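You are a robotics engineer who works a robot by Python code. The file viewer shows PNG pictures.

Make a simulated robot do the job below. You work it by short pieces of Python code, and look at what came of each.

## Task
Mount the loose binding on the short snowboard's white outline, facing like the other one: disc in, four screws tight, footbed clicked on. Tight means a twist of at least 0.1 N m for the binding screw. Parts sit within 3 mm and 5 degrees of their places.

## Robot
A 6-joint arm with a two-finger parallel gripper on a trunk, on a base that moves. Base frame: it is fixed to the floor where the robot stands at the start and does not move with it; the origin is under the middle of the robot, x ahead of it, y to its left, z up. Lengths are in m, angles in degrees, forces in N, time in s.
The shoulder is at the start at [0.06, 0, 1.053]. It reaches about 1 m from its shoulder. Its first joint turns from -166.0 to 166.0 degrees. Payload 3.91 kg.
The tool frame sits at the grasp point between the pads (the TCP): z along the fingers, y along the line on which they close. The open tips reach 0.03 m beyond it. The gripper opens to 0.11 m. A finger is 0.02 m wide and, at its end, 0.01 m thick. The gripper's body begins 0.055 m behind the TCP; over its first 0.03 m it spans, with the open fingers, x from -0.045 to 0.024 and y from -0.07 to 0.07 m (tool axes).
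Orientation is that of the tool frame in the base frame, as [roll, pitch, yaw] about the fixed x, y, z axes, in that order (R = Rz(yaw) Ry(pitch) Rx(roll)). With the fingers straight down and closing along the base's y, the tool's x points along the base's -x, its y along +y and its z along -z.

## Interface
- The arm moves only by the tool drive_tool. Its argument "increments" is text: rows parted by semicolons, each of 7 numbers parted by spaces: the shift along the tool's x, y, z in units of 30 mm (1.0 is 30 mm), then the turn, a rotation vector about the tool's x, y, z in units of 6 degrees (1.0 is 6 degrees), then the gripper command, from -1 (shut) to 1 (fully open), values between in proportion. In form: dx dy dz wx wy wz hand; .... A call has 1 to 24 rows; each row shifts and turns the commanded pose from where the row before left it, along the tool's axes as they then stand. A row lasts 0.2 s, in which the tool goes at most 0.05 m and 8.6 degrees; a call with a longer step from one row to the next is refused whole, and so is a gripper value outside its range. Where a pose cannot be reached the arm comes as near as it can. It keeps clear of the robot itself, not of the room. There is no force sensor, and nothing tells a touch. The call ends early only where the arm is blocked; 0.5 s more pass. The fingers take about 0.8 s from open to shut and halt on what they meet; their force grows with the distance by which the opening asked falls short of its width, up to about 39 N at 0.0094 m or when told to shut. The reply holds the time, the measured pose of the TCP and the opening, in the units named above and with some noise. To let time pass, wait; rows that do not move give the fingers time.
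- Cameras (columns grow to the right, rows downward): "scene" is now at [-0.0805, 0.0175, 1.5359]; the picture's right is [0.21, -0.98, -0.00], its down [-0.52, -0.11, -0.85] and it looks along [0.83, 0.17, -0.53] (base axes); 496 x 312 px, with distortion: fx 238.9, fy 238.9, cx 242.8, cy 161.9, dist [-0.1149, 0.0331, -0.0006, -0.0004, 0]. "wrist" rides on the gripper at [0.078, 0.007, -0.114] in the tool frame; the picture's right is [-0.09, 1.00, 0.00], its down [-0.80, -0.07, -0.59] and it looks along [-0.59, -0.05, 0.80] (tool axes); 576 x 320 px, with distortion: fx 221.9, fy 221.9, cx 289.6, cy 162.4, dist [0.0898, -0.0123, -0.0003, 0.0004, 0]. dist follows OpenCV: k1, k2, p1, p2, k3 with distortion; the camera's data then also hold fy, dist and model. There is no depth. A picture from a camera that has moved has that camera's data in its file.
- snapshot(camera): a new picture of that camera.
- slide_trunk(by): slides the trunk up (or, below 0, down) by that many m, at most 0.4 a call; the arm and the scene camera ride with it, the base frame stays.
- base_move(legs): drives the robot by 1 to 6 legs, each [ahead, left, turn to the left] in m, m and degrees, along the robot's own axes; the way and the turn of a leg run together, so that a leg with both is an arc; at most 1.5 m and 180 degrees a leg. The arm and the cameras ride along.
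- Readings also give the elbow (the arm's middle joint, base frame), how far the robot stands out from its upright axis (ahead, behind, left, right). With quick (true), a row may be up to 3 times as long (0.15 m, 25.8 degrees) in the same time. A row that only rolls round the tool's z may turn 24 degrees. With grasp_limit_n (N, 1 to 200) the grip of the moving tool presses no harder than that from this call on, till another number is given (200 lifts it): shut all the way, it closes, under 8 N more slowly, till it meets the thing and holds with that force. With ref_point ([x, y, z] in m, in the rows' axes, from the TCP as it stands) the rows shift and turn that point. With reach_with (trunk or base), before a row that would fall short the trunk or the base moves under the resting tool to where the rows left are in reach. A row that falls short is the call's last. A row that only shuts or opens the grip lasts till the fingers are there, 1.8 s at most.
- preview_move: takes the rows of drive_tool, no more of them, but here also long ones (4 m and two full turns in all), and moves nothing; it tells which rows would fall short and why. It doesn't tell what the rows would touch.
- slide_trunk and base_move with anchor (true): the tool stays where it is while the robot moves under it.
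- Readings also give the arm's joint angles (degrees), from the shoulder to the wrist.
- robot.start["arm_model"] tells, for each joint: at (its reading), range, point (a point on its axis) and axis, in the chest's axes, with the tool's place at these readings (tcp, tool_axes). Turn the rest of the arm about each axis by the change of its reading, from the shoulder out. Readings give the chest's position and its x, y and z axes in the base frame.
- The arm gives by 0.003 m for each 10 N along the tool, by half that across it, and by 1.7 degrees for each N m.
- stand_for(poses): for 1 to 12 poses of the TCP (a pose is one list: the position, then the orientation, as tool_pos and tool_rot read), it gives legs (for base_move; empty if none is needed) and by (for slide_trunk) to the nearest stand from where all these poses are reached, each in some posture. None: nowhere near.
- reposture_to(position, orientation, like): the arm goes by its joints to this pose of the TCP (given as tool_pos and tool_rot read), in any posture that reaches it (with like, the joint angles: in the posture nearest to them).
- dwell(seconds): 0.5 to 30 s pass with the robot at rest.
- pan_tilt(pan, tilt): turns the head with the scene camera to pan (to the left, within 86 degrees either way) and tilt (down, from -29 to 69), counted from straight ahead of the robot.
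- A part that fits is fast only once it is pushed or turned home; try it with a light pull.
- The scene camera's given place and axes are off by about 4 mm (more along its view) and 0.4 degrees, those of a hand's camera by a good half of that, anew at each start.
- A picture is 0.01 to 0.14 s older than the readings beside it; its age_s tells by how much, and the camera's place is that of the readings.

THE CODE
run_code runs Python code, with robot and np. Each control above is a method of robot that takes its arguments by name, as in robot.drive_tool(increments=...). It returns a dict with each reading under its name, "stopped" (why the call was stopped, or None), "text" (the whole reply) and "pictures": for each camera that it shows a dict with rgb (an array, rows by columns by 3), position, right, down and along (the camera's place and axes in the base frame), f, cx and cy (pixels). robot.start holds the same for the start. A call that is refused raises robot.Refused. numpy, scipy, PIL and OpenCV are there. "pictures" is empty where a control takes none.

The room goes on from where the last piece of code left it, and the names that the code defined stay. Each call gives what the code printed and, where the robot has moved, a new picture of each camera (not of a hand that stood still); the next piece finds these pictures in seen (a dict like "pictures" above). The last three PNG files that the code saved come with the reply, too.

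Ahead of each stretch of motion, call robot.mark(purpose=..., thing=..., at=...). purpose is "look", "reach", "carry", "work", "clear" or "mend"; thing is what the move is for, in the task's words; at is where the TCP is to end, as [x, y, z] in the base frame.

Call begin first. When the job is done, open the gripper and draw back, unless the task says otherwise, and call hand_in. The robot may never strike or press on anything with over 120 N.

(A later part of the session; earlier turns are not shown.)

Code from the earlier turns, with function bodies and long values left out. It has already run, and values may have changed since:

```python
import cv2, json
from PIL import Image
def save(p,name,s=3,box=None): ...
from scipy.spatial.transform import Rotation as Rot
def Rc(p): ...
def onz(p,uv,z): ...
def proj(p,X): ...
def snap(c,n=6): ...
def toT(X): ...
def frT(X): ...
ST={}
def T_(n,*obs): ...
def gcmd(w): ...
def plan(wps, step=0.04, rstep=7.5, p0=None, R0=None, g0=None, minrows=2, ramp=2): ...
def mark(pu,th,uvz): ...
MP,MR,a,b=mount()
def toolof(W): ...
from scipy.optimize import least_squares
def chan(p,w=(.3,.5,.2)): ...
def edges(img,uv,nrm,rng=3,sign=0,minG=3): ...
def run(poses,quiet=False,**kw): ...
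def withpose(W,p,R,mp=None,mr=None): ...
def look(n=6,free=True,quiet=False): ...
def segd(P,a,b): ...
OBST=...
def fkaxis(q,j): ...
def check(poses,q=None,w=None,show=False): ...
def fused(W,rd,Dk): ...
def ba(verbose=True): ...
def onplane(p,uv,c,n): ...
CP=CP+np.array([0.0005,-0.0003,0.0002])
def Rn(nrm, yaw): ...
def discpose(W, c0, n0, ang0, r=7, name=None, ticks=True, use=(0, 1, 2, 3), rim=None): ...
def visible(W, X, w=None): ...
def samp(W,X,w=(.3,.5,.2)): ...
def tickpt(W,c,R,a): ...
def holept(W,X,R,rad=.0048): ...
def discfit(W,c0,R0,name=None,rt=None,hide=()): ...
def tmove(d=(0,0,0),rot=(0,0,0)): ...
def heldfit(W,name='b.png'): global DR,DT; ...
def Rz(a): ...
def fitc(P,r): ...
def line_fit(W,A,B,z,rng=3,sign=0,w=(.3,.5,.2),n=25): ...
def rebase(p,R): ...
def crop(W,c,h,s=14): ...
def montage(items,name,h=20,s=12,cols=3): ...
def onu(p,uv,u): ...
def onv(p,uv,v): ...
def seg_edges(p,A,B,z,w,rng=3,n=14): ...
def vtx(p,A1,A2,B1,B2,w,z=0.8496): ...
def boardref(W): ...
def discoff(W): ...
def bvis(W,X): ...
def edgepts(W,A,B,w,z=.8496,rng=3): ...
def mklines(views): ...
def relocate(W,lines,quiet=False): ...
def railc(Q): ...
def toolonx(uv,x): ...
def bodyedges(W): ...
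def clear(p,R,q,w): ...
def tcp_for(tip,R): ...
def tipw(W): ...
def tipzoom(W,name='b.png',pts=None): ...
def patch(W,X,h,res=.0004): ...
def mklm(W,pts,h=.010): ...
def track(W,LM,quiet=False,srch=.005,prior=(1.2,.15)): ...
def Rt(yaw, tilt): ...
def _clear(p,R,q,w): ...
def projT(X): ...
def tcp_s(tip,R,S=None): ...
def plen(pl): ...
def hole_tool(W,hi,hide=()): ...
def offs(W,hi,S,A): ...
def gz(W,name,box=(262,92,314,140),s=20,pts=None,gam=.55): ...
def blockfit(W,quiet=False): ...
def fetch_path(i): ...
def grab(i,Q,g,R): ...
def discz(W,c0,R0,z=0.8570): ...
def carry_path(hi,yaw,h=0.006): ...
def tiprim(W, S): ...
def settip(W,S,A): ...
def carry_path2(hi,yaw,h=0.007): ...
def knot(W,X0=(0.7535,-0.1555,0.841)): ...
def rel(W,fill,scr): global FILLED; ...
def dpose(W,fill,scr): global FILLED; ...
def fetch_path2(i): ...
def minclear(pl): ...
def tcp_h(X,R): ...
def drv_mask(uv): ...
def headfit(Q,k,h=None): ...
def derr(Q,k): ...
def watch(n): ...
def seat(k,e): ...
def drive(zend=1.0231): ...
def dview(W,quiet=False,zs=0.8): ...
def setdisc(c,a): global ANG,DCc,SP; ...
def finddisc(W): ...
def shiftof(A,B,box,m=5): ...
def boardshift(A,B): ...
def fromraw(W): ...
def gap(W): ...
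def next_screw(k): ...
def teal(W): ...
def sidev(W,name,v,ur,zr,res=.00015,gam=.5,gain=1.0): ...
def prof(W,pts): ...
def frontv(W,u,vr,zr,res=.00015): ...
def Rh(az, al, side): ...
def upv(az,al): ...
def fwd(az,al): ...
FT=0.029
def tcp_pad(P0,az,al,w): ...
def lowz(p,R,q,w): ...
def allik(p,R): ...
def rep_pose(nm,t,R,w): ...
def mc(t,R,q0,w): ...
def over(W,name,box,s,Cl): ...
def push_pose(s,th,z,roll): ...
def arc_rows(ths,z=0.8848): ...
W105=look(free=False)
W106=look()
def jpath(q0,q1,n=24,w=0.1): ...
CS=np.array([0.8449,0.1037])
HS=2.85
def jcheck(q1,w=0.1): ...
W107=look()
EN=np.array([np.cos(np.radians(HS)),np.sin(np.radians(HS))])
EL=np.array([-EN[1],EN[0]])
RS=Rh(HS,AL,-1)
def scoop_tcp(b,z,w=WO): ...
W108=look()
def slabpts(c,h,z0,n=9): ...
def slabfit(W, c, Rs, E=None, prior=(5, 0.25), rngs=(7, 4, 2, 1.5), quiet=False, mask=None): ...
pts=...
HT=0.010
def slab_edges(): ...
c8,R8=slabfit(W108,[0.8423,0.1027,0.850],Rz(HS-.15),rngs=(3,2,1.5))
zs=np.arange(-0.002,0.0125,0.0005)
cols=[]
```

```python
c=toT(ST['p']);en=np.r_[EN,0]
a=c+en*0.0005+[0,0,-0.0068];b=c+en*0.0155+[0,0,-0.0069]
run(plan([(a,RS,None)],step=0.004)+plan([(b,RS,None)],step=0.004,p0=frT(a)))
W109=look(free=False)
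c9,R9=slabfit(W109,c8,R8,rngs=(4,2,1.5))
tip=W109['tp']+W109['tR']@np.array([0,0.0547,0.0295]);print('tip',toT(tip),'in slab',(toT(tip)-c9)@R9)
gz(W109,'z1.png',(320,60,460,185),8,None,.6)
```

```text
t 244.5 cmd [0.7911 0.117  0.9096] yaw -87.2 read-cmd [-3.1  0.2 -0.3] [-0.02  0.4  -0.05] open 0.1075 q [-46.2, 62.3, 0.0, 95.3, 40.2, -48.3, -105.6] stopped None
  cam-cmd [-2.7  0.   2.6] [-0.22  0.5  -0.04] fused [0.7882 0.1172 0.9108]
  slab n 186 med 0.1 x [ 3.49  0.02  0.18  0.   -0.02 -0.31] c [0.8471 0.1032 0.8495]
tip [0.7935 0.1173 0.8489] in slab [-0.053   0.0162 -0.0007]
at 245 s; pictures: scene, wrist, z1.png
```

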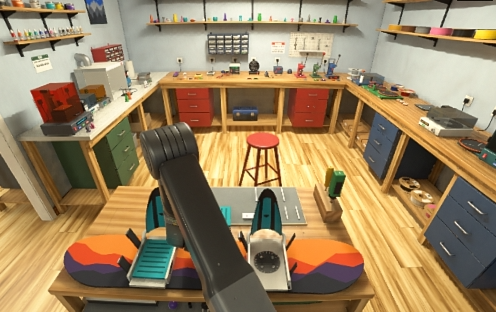

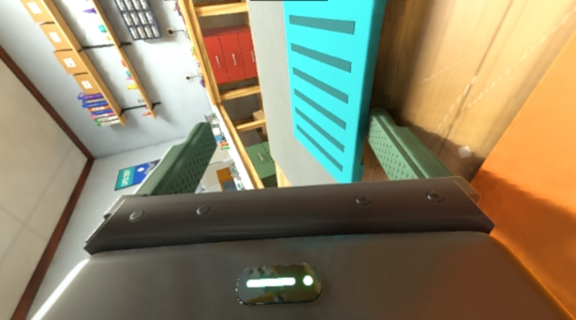

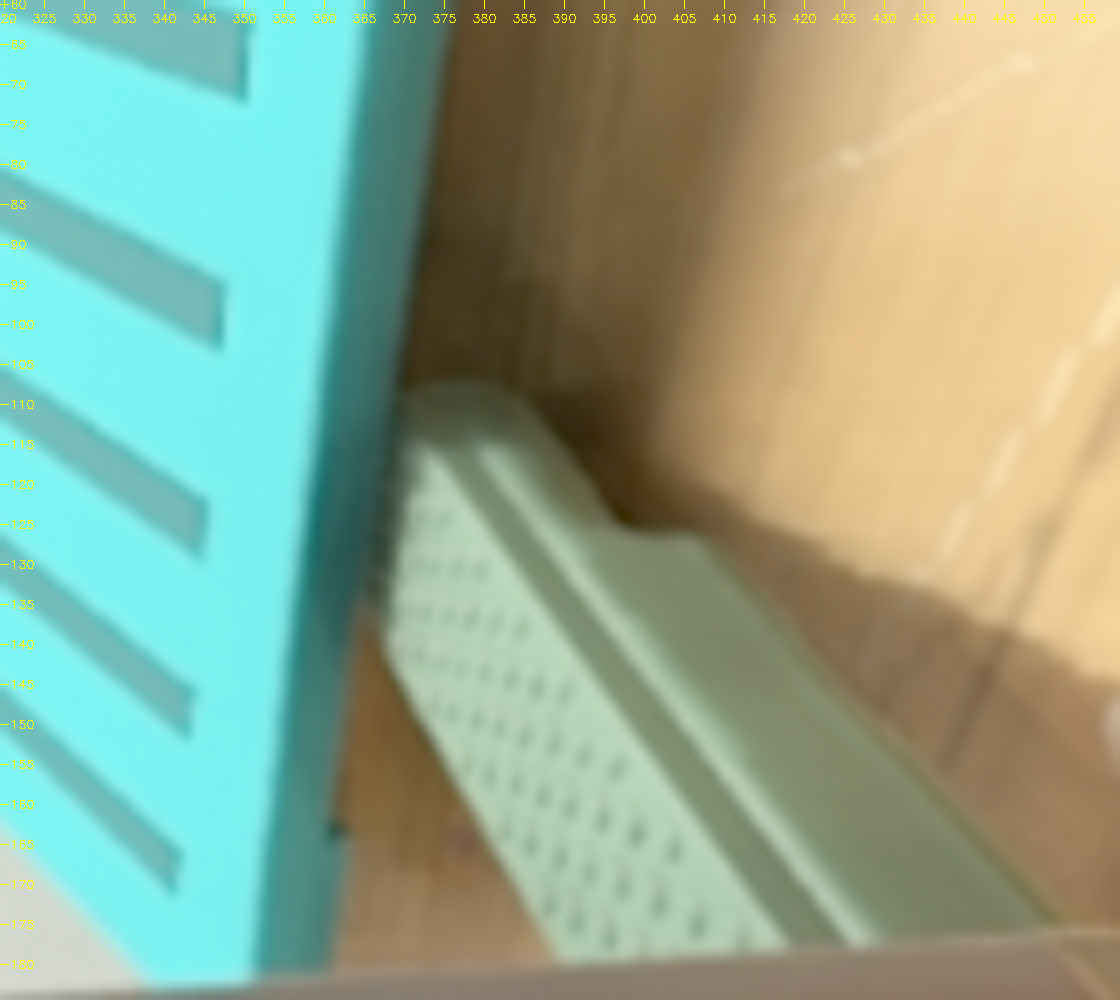

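```python
W110=look(8,free=False)
save(W110,'w110.png') if save.__code__.co_argcount>=2 else None
S110=snap('scene')
print(CS,c9)
```

```text
cam-cmd [-2.7  0.   2.6] [-0.22  0.5  -0.04] fused [0.7882 0.1172 0.9108]
[0.8449 0.1037] [0.8471 0.1032 0.8495]
at 245 s; pictures: w110.png
```

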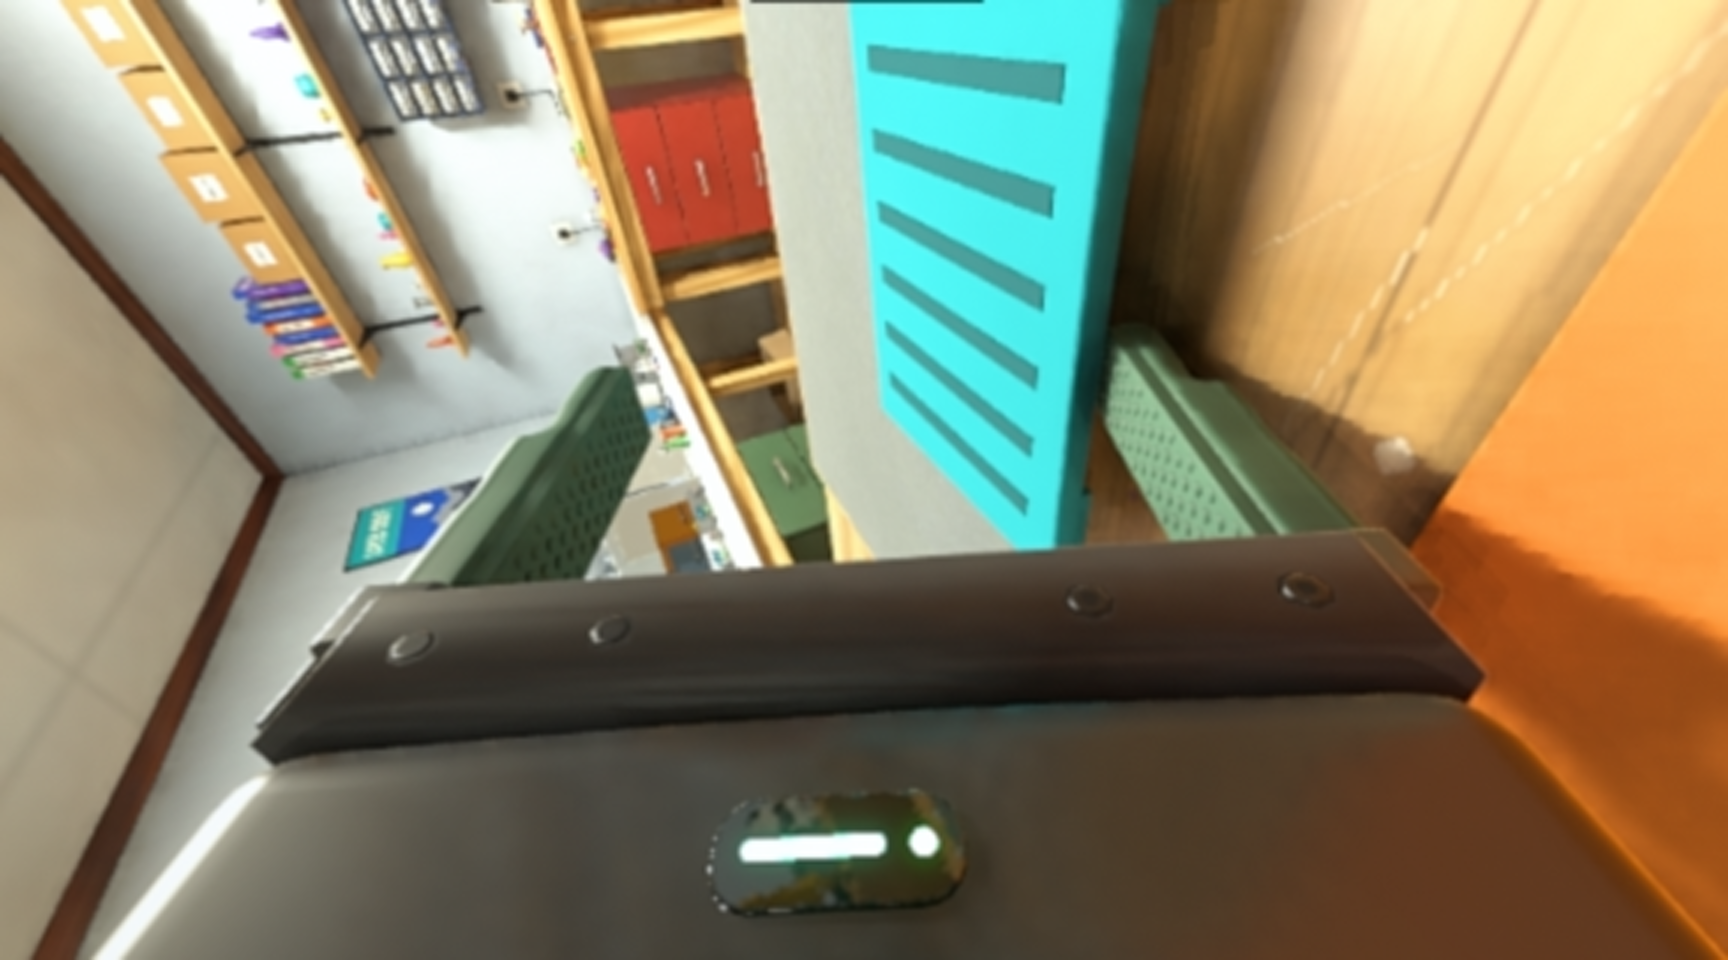

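```python
sp=np.array([[0.7353,0.1098,0.8395]])
print(proj(W110,frT(sp)))
gz(W110,'a.png',(440,130,490,175),16,proj(W110,frT(sp)),1.0)
gz(W110,'b.png',(340,80,420,190),10,None,.5)
RSl=np.c_[np.r_[EN,0],np.r_[EL,0],[0,0,1]]
c10,R10=slabfit(W110,c9,RSl,mask=lambda uv:(uv[:,1]<178)&(uv[:,1]>4))
sidev(W110,'c.png',0.107,(0.76,0.83),(0.83,0.875),res=.0001)
```

```text
[[464.0042 152.4012]]
  slab n 186 med 0.1 x [ 0.03  0.   -0.01 -0.02 -0.01 -0.51] c [0.8471 0.1033 0.8495]
at 245 s; pictures: a.png, b.png, c.png
```

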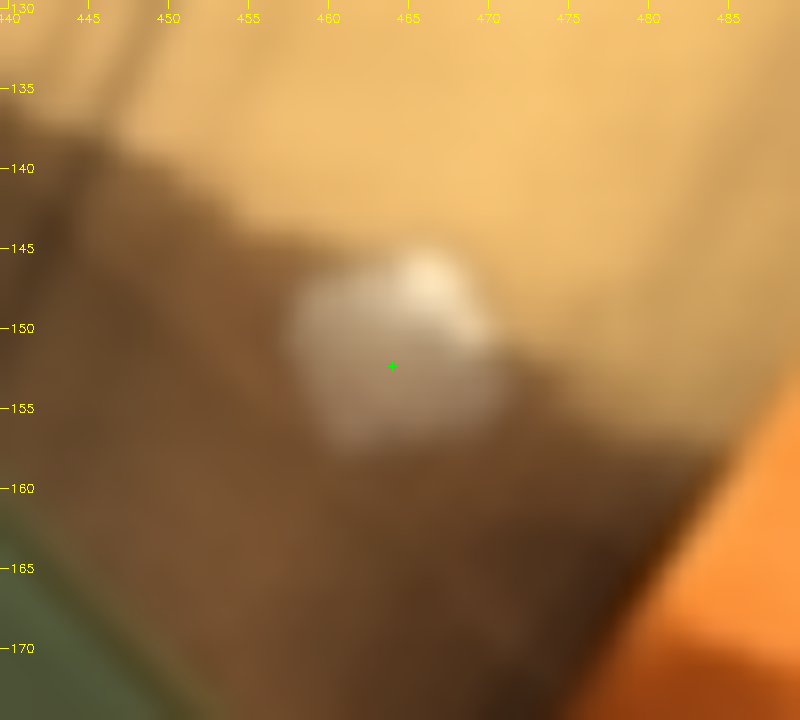

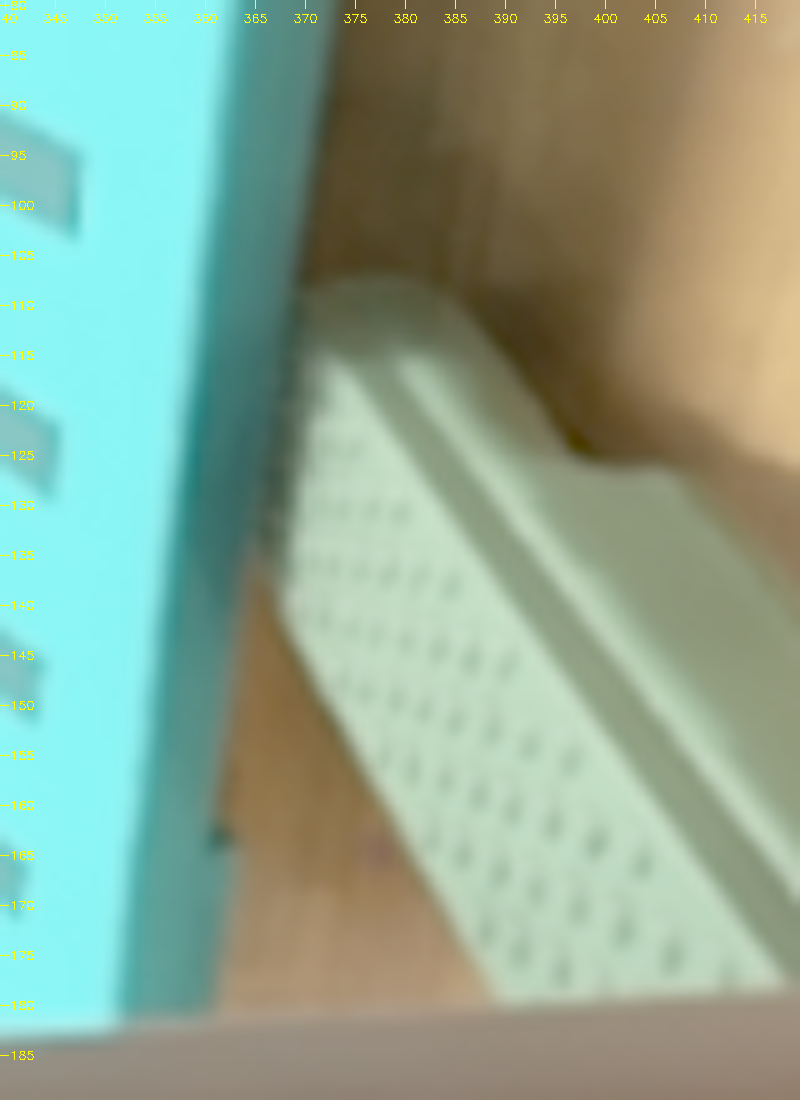

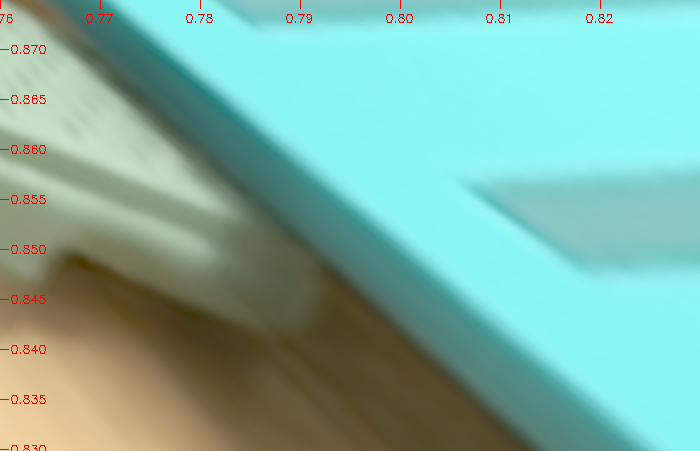

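```python
p=toT(ST['p'])+np.r_[EN*0.0045,0.0002]
pl=plan([(p,None,ST['g'])],step=0.003,ramp=1)
print(len(pl))
run(pl)
W111=look(8,free=False)
c11,R11=slabfit(W111,c10,R10,mask=lambda uv:(uv[:,1]<178)&(uv[:,1]>4))
print(proj(W111,frT(sp)))
gz(W111,'a.png',(440,130,490,175),16,proj(W111,frT(sp)),1.0)
gz(W111,'b.png',(340,80,420,190),10,None,.5)
```

```text
2
t 245.2 cmd [0.7956 0.1173 0.9098] yaw -87.2 read-cmd [-1.5  0.3  1.1] [-0.02  0.5  -0.05] open 0.1075 q [-45.8, 62.4, 0.0, 94.6, 40.1, -47.6, -105.9] stopped None
  cam-cmd [-2.6  1.2  1.9] [-0.08  0.51  0.01] fused [0.7935 0.118  0.9113]
  slab n 186 med 0.1 x [ 5.15  0.75  0.6   0.08 -0.02 -0.21] c [0.8523 0.104  0.8501]
[[477.4321 156.3557]]
at 245 s; pictures: scene, wrist, a.png, b.png
```

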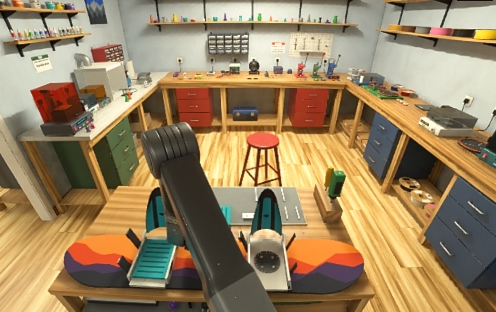

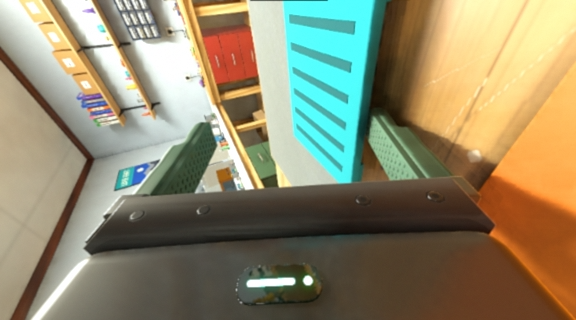

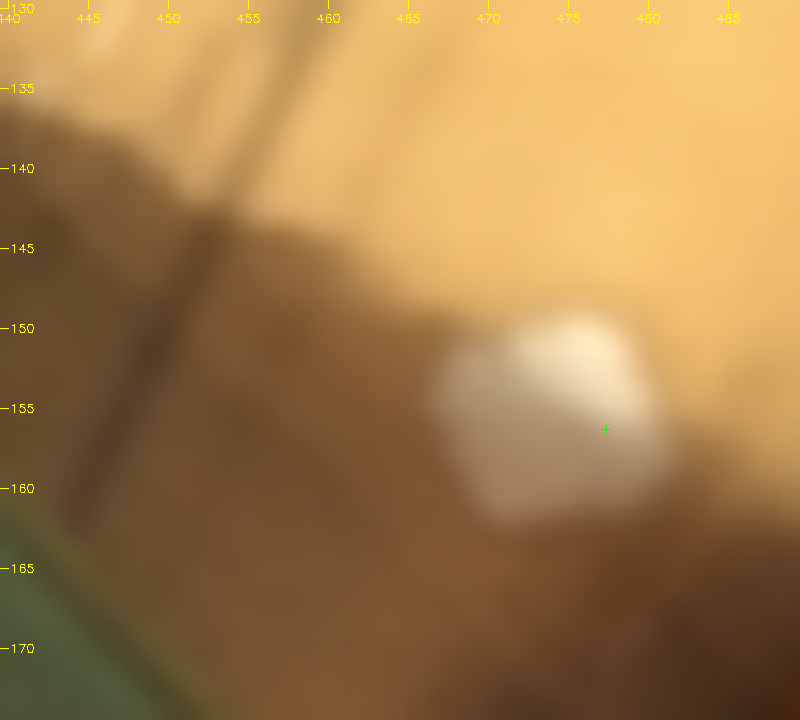

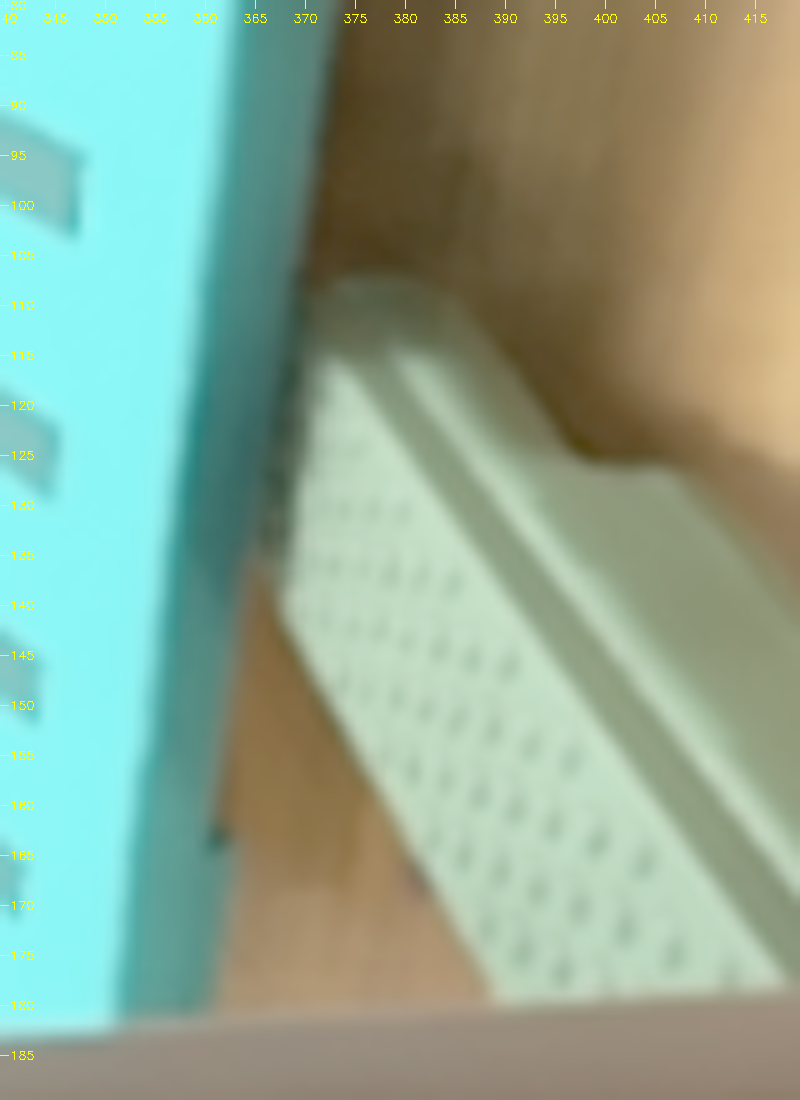

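```python
print({k:(np.round(v.min(0),3),np.round(v.max(0),3)) for k,v in OBST.items()})
p_,R_=toolof(W111); print(toT(p_))
w=0.1075
def tl(W,pts):
    p,R=toolof(W); return proj(W,p+np.array(pts)@R.T)
pts=[(x,s*y,z) for s in(1,-1) for x in(.01,-.01) for y in (w/2,w/2+.0095) for z in (0.0295,0.0245,0.0195,0.0)]
gz(W111,'a.png',(180,110,230,160),18,tl(W111,pts),.6)
gz(W111,'b.png',(355,98,405,148),18,tl(W111,pts),.5)
```

```text
{'bind': (array([ 0.533, -0.213,  0.875]), array([ 0.781, -0.011,  1.066])), 'other': (array([0.537, 0.186, 0.875]), array([0.79 , 0.388, 1.066])), 'green': (array([ 0.859, -0.44 ,  0.9  ]), array([ 0.903, -0.396,  1.07 ])), 'yellow': (array([ 0.956, -0.434,  0.9  ]), array([ 0.988, -0.402,  1.035]))}
[0.7931 0.1203 0.9107]
at 245 s; pictures: a.png, b.png
```

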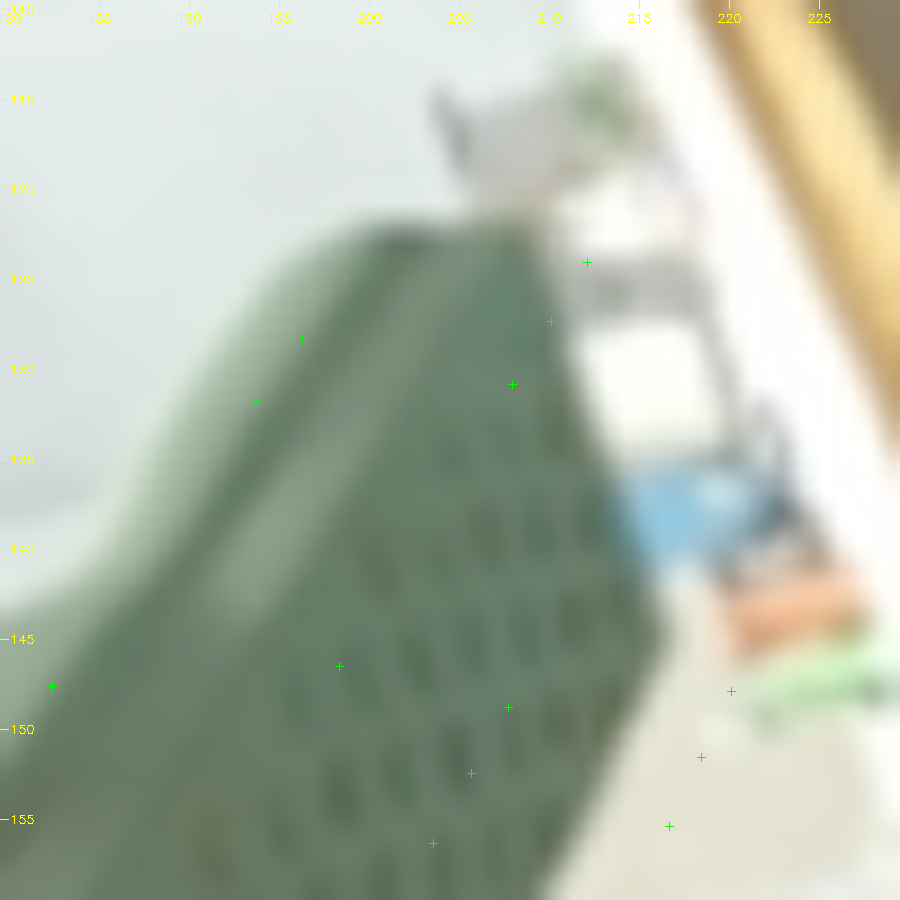

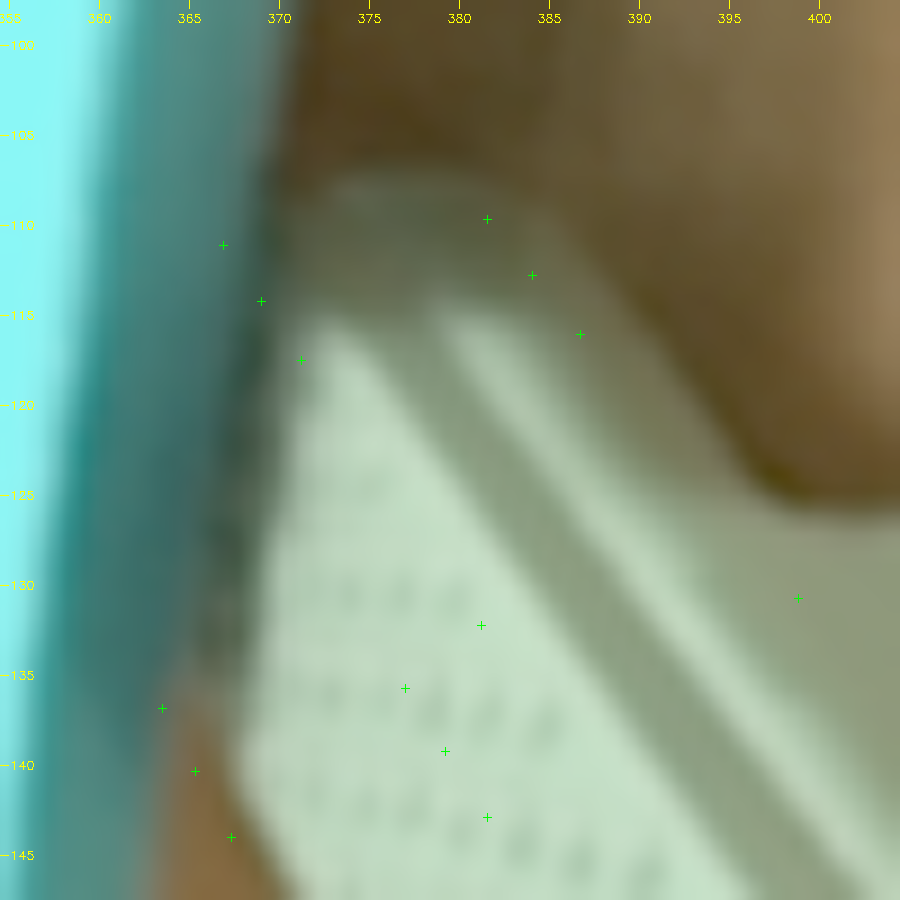

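```python
print(FT,HT,MP,CP)
Wt=withpose(W111,np.zeros(3),np.eye(3))   # camera in tool frame
def ray(W,uv):
    K=np.array([[221.9,0,289.6],[0,221.9,162.4],[0,0,1]]);d=np.array([0.0898,-0.0123,-0.0003,0.0004,0])
    n=cv2.undistortPoints(np.array(uv,float).reshape(-1,1,2),K,d).reshape(-1,2)
    return np.c_[n,np.ones(len(n))]@Rc(W).T
def onx(W,uv,x):
    r=ray(W,uv);t=(x-W['position'][0])/r[:,0];return W['position']+r*t[:,None]
print('upper near/far tip',onx(Wt,[(209.3,122.5)],.01),onx(Wt,[(216.5,145)],-.01),onx(Wt,[(209.6,159.5)],-.01))
print('lower far edge',onx(Wt,[(365.3,135),(368,140),(371.3,147.3),(389,180)],-.01))
print('lower near edge',onx(Wt,[(373,115.3),(396.5,147.3),(418,178)],.01))
def toolside(W,name,x,yr,zr,res=.0001,gam=.55):
    ys=np.arange(yr[0],yr[1],res);zs=np.arange(zr[0],zr[1],res);yy,zz=np.meshgrid(ys,zs,indexing='ij')
    q=proj(W,np.c_[np.full(yy.size,x),yy.ravel(),zz.ravel()])
    im=cv2.remap(W['rgb'].astype(np.float32),q[:,0].reshape(yy.shape).astype(np.float32),q[:,1].reshape(yy.shape).astype(np.float32),cv2.INTER_CUBIC)
    im=(255*np.clip(im/255.,0,1)**gam).astype(np.uint8)
    for z in np.arange(np.ceil(zr[0]/.005)*.005,zr[1],.005):
        X=int((z-zr[0])/res);cv2.line(im,(X,0),(X,8),(255,0,0),1);cv2.putText(im,'%d'%round(z*1e3),(X-8,22),0,.4,(255,0,0),1)
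    for y in np.arange(np.ceil(yr[0]/.005)*.005,yr[1],.005):
        Y=int((y-yr[0])/res);cv2.line(im,(0,Y),(8,Y),(255,0,0),1);cv2.putText(im,'%d'%round(y*1e3),(10,Y+4),0,.4,(255,0,0),1)
    if name: Image.fromarray(im).save(name)
    return im
a=toolside(Wt,None,.01,(-.075,-.035),(-.015,.045),.00007);b=toolside(Wt,None,.01,(.035,.075),(-.015,.045),.00007)
Image.fromarray(np.vstack([a,b])).save('a.png')
a=toolside(Wt,None,-.01,(-.075,-.035),(-.015,.045),.00007);b=toolside(Wt,None,-.01,(.035,.075),(-.015,.045),.00007)
Image.fromarray(np.vstack([a,b])).save('b.png')
# slab lower edge in tool frame
e=[(frT(c11+R11@np.array([-.0575,l,h]))-W111['tp'])@W111['tR'] for h in (0,.003,.010) for l in (0.006,.026)]
print(np.round(e,4))
```

```text
0.029 0.01 [ 0.0772  0.0071 -0.1141] [ 0.0755  0.0073 -0.1138]
upper near/far tip [[ 0.01   -0.0535  0.027 ]] [[-0.01   -0.0552  0.0299]] [[-0.01   -0.055   0.0113]]
lower far edge [[-0.01    0.0551  0.0279]
 [-0.01    0.0551  0.0209]
 [-0.01    0.0546  0.0116]
 [-0.01    0.0544 -0.0212]]
lower near edge [[ 0.01    0.0547  0.0177]
 [ 0.01    0.0551 -0.0195]
 [ 0.01    0.0547 -0.0427]]
[[ 0.0102  0.0559  0.0249]
 [-0.0098  0.0558  0.0252]
 [ 0.0102  0.0532  0.0237]
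 [-0.0098  0.0531  0.024 ]
 [ 0.0102  0.0468  0.0209]
 [-0.0098  0.0466  0.0212]]
at 245 s; pictures: a.png, b.png
```

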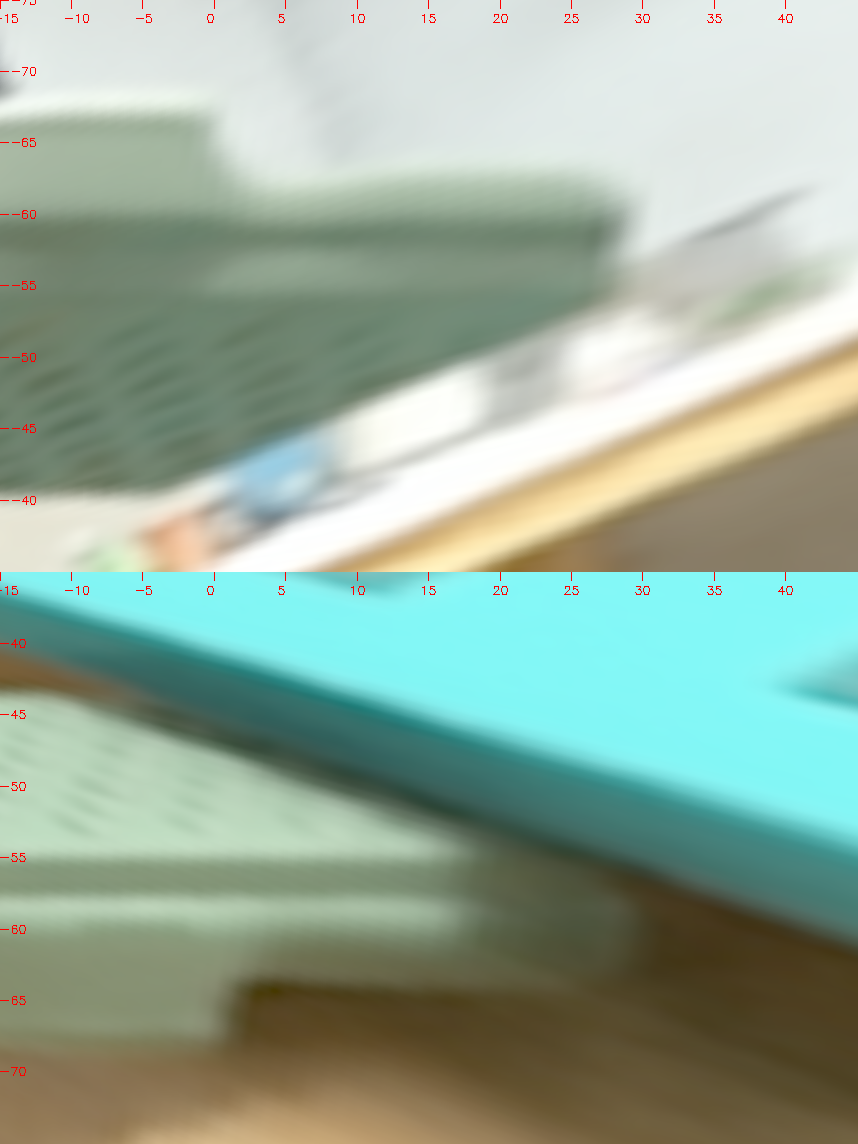

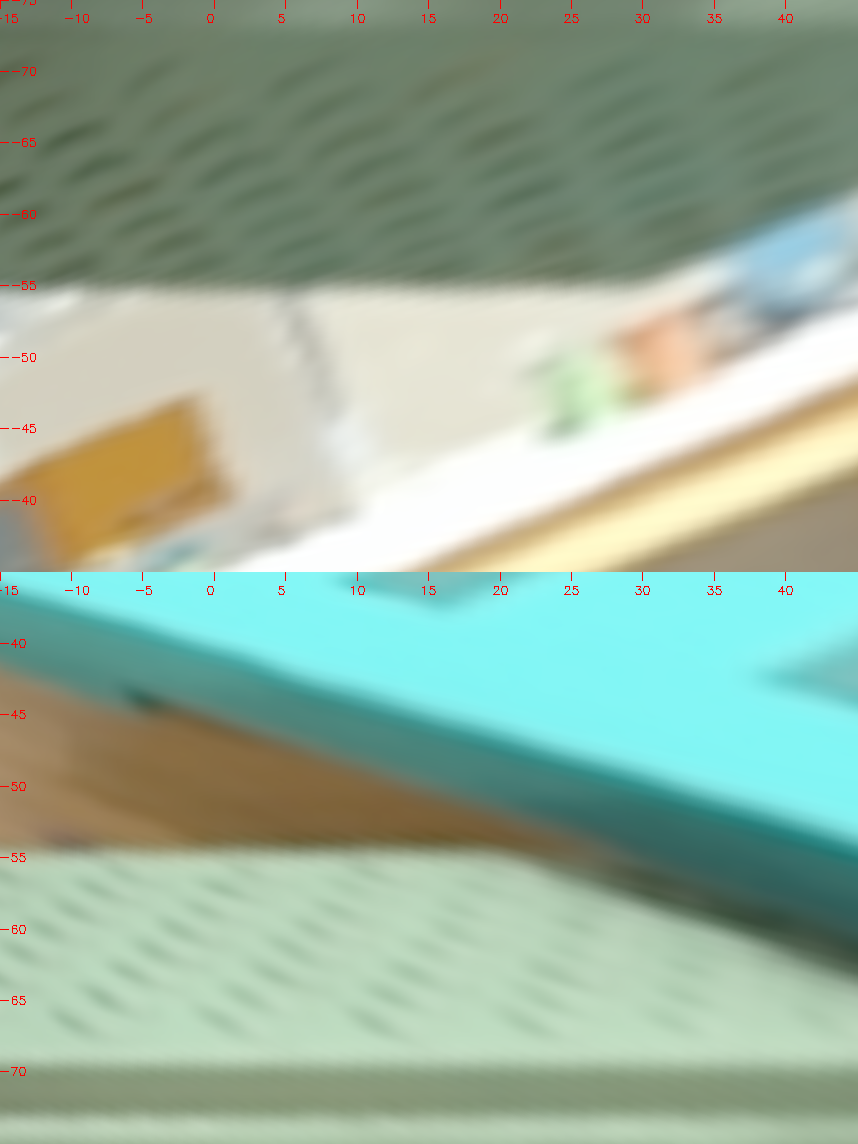

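```python
p=ST['p'].copy();R=ST['R'].copy()
pl=[(p,R,gcmd(w)) for w in (0.100,0.090,0.078,0.066,0.056)]
run(pl)
W112=look(8,free=True)
def inhand(W,c,Rs):
    e=[(frT(c+Rs@np.array([-.0575,l,0]))-W['tp'])@W['tR'] for l in (0.006,.026)]
    print('edge in tool',np.round(e,4).tolist(),'tilt',np.round(np.degrees(np.arcsin(-Rs[2,0])),1))
b=np.radians(11.8)
Rg=R11@Rot.from_rotvec([0,b,0]).as_matrix()
e0=toT(W112['tp']+W112['tR']@np.array([0,ST['open']/2+.001,0.025]))
cg=e0+Rg@np.array([.0575,-0.016,0])
c12,R12=slabfit(W112,cg,Rg,prior=(5,2),mask=lambda uv:(uv[:,1]<178)&(uv[:,1]>4))
inhand(W112,c12,R12)
gz(W112,'b.png',(270,70,390,190),8,None,.6)
```

```text
t 247.7 cmd [0.7956 0.1173 0.9098] yaw -87.2 read-cmd [-0.6  0.  -0.6] [-0.    0.1  -0.15] open 0.0556 q [-45.7, 62.8, 0.0, 94.6, 39.5, -48.4, -105.4] stopped None
  cam-cmd [-0.4 -0.5 -0.5] [-0.17  0.08 -0.15] fused [0.7952 0.1171 0.9094]
  slab n 187 med 0.2 x [-0.75 -0.8  -0.57 -0.2  -0.66 -0.26] c [0.863  0.1029 0.8608]
edge in tool [[0.0105, 0.0303, 0.0246], [-0.0095, 0.0303, 0.0249]] tilt 11.1
at 248 s; pictures: scene, wrist, b.png
```

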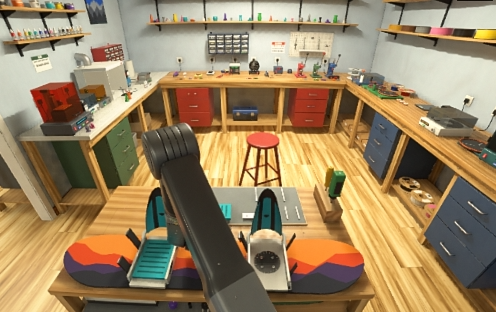

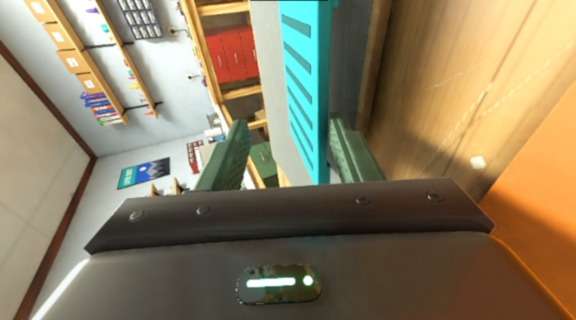

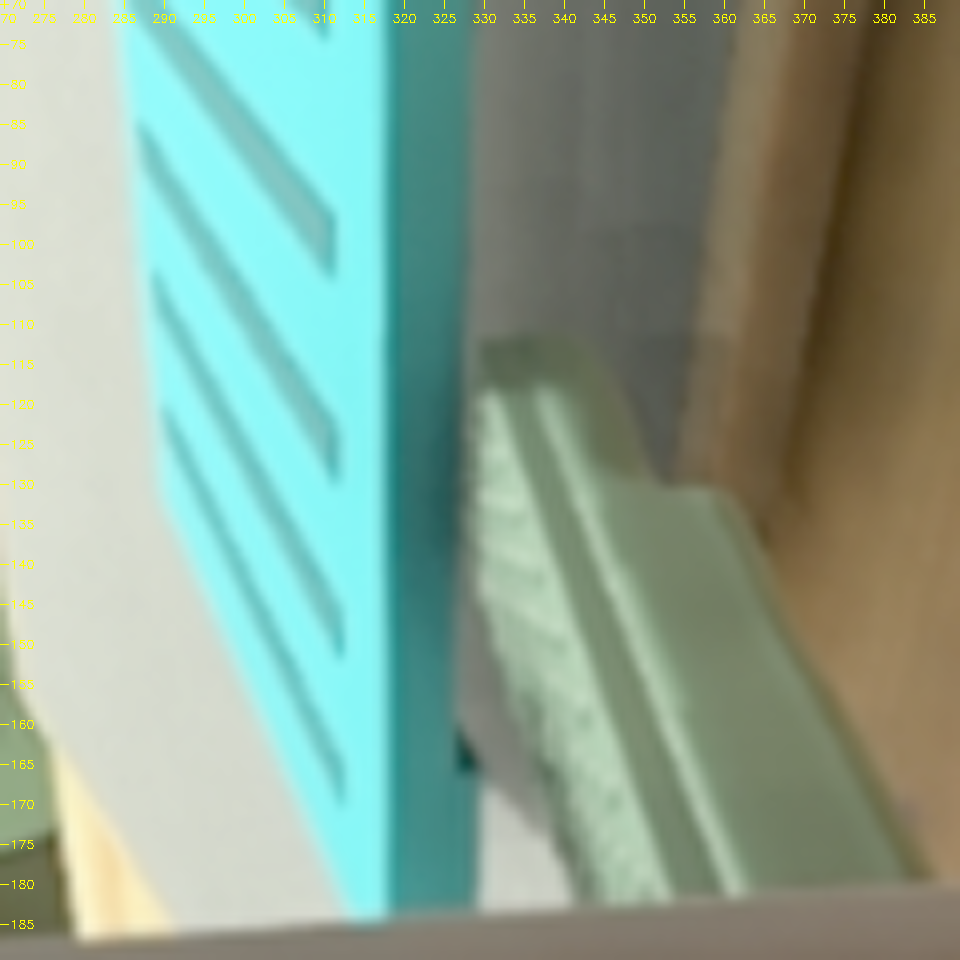

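```python
pl=[(p,R,gcmd(w)) for w in (0.044,0.032,0.021,0.013,0.006)]+[(p,R,-1.0)]
run(pl)
W113=look(8,free=True)
gz(W113,'b.png',(240,60,360,190),8,None,.6)
```

```text
t 254.9 cmd [0.7956 0.1173 0.9098] yaw -87.2 read-cmd [ 0.4 -0.2  0.7] [-0.2  -0.01 -0.05] open 0.0076 q [-45.7, 62.8, 0.0, 94.5, 39.6, -48.4, -105.7] stopped None
  cam-cmd [ 0.3 -0.1 -0.5] [-0.27 -0.07 -0.04] fused [0.7958 0.1172 0.9099]
at 255 s; pictures: scene, wrist, b.png
```

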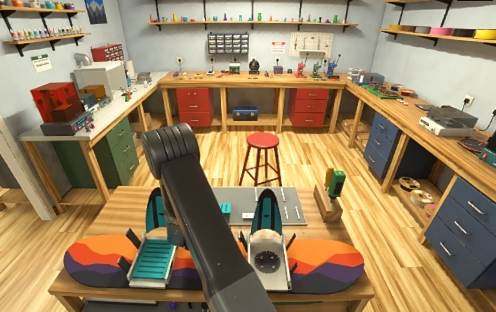

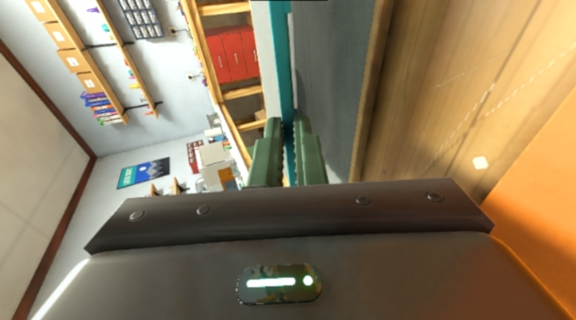

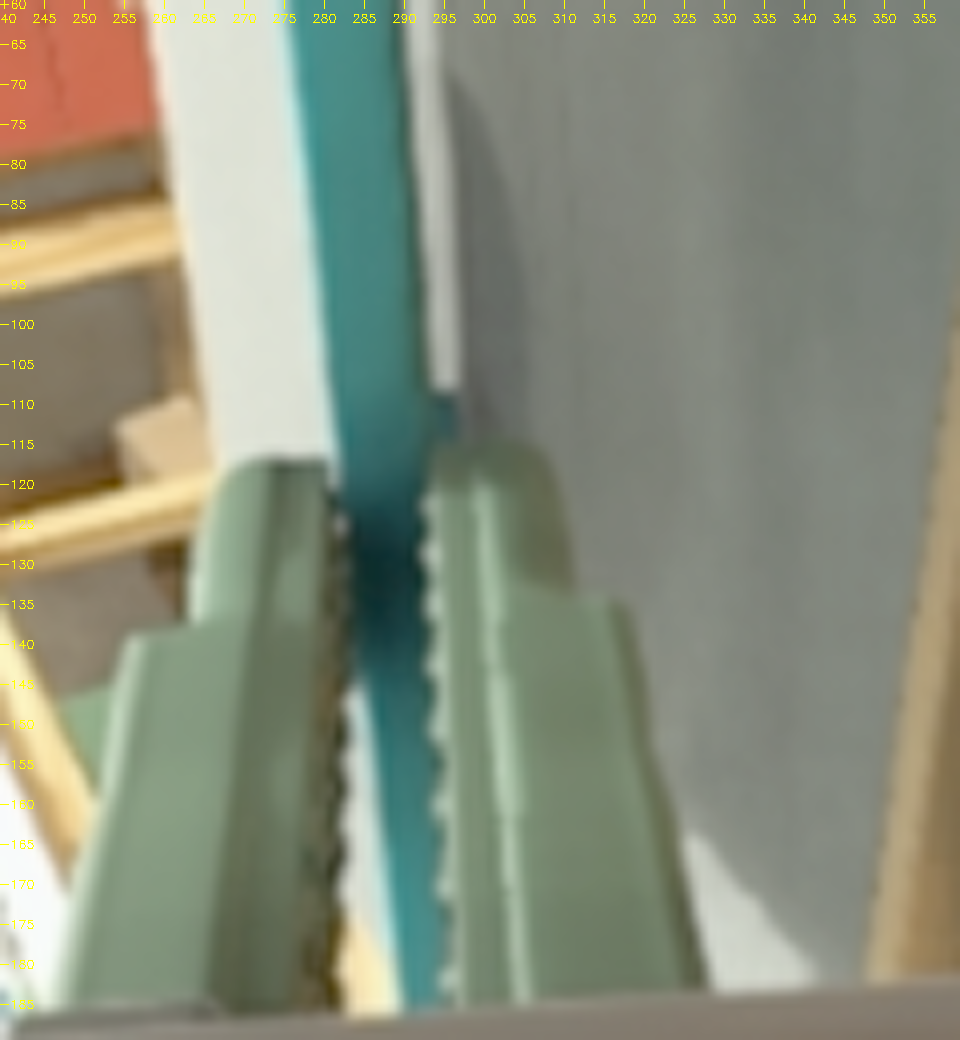

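```python
mark('carry','footbed',(0.6064,-0.195,0.92))
pl=plan([(toT(ST['p'])+np.array([-0.003,0,0.022]),None,-1)],step=0.008,ramp=2)
print(len(pl));run(pl)
W114=look(8,free=True)
gz(W114,'b.png',(240,0,360,190),6,None,.6)
gz(W113,'a.png',(240,0,360,190),6,None,.6)
Image.fromarray(np.hstack([np.array(Image.open('a.png')),np.array(Image.open('b.png'))])).save('c.png')
import os;os.remove('a.png');os.remove('b.png')
```

```text
4
t 256.2 cmd [0.7926 0.1173 0.9318] yaw -87.2 read-cmd [ 0.8 -1.  -0.2] [-0.2  -0.01 -0.05] open 0.0076 q [-45.8, 59.5, 0.0, 95.7, 40.9, -46.8, -107.5] stopped None
  cam-cmd [ 1.2 -1.5  0.4] [-0.24  0.05  0.06] fused [0.7932 0.1164 0.9319]
at 256 s; pictures: scene, wrist, c.png
```

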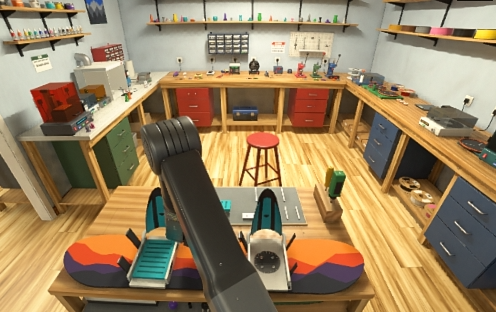

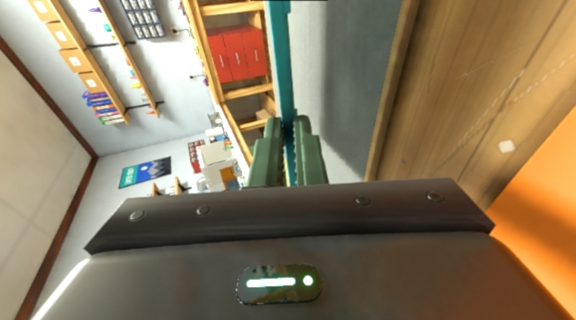

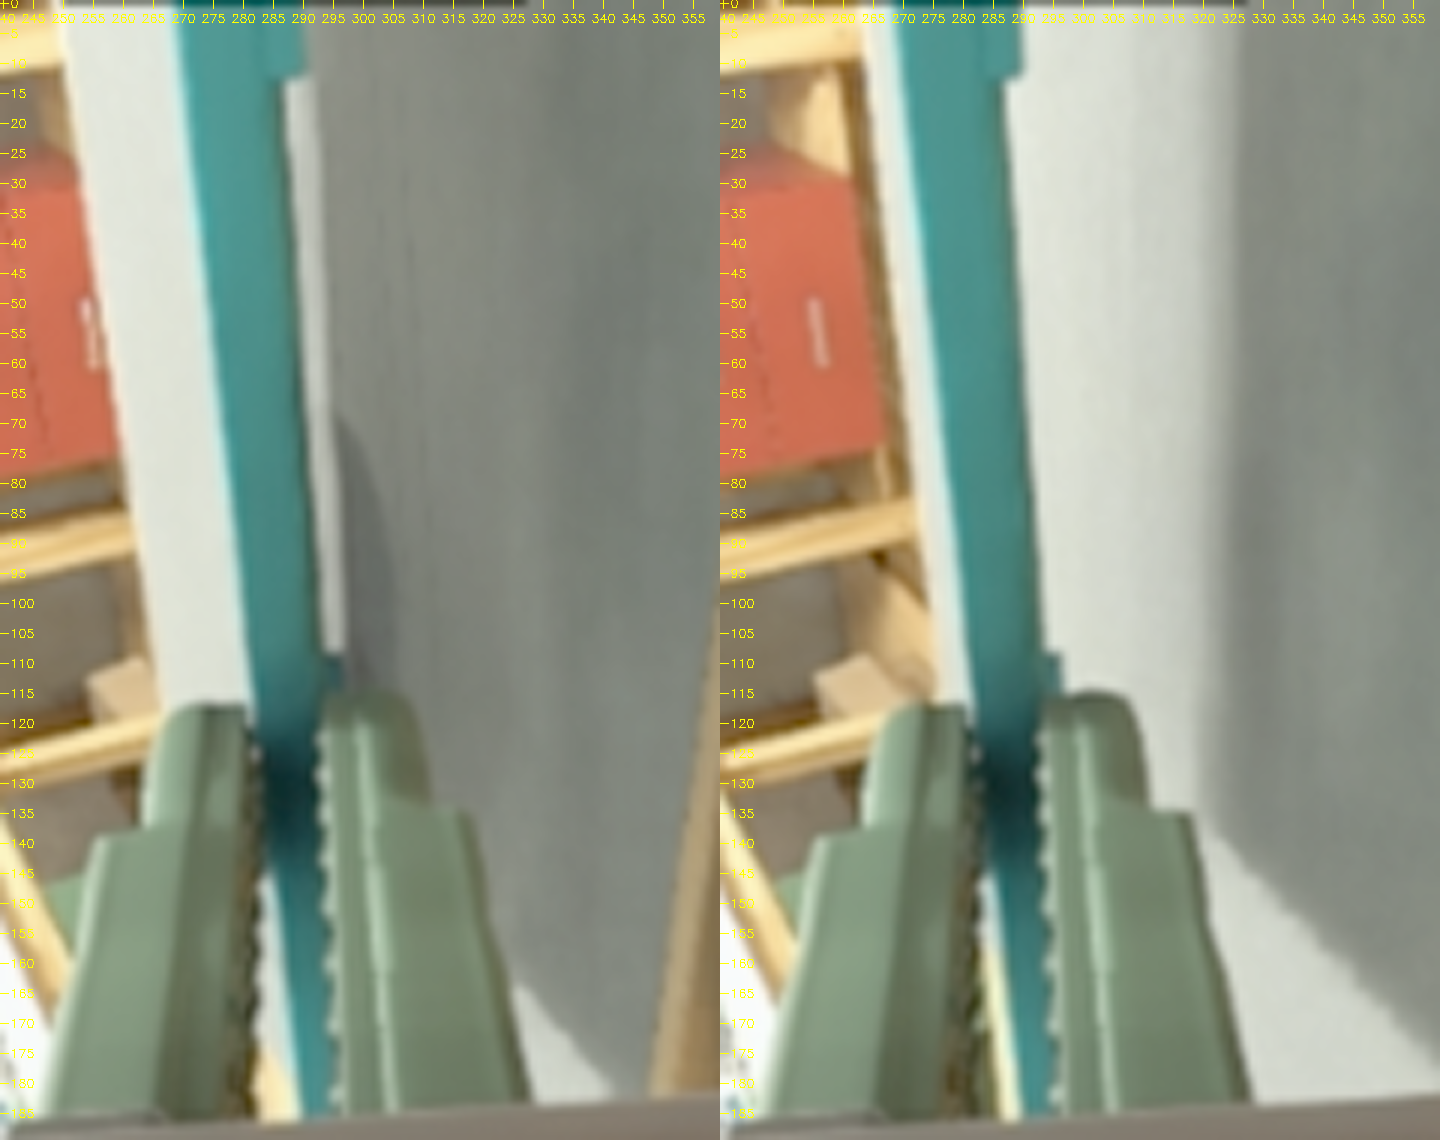

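```python
Wt=withpose(W114,np.zeros(3),np.eye(3))
for nm,W,c,Rs in (('111',W111,c11,R11),('112',W112,c12,R12)):
    print(nm,np.round([(frT(c+Rs@np.array([n,l,0]))-W['tp'])@W['tR'] for n in(-.0575,.0575) for l in (-.05,0,.05)],4).tolist())
pts=proj(Wt,np.array([(0.0663,y,z) for y in(.002,.005) for z in (0.0245,0.1395)]));print(pts)
gz(W114,'a.png',(270,0,310,30),20,pts,.7);gz(W114,'b.png',(275,95,315,125),20,pts,.7)
```

```text
111 [[0.0662, 0.0563, 0.0243], [0.0162, 0.056, 0.0249], [-0.0338, 0.0557, 0.0254], [0.0676, 0.0103, 0.1298], [0.0176, 0.01, 0.1303], [-0.0324, 0.0097, 0.1308]]
112 [[0.0665, 0.0306, 0.0238], [0.0165, 0.0304, 0.0245], [-0.0335, 0.0302, 0.0252], [0.0681, 0.0067, 0.1363], [0.0181, 0.0065, 0.137], [-0.0318, 0.0063, 0.1377]]
[[280.0048  14.7898]
 [283.8657   3.6459]
 [285.8872  14.1529]
 [287.1667   3.2747]]
at 256 s; pictures: a.png, b.png
```

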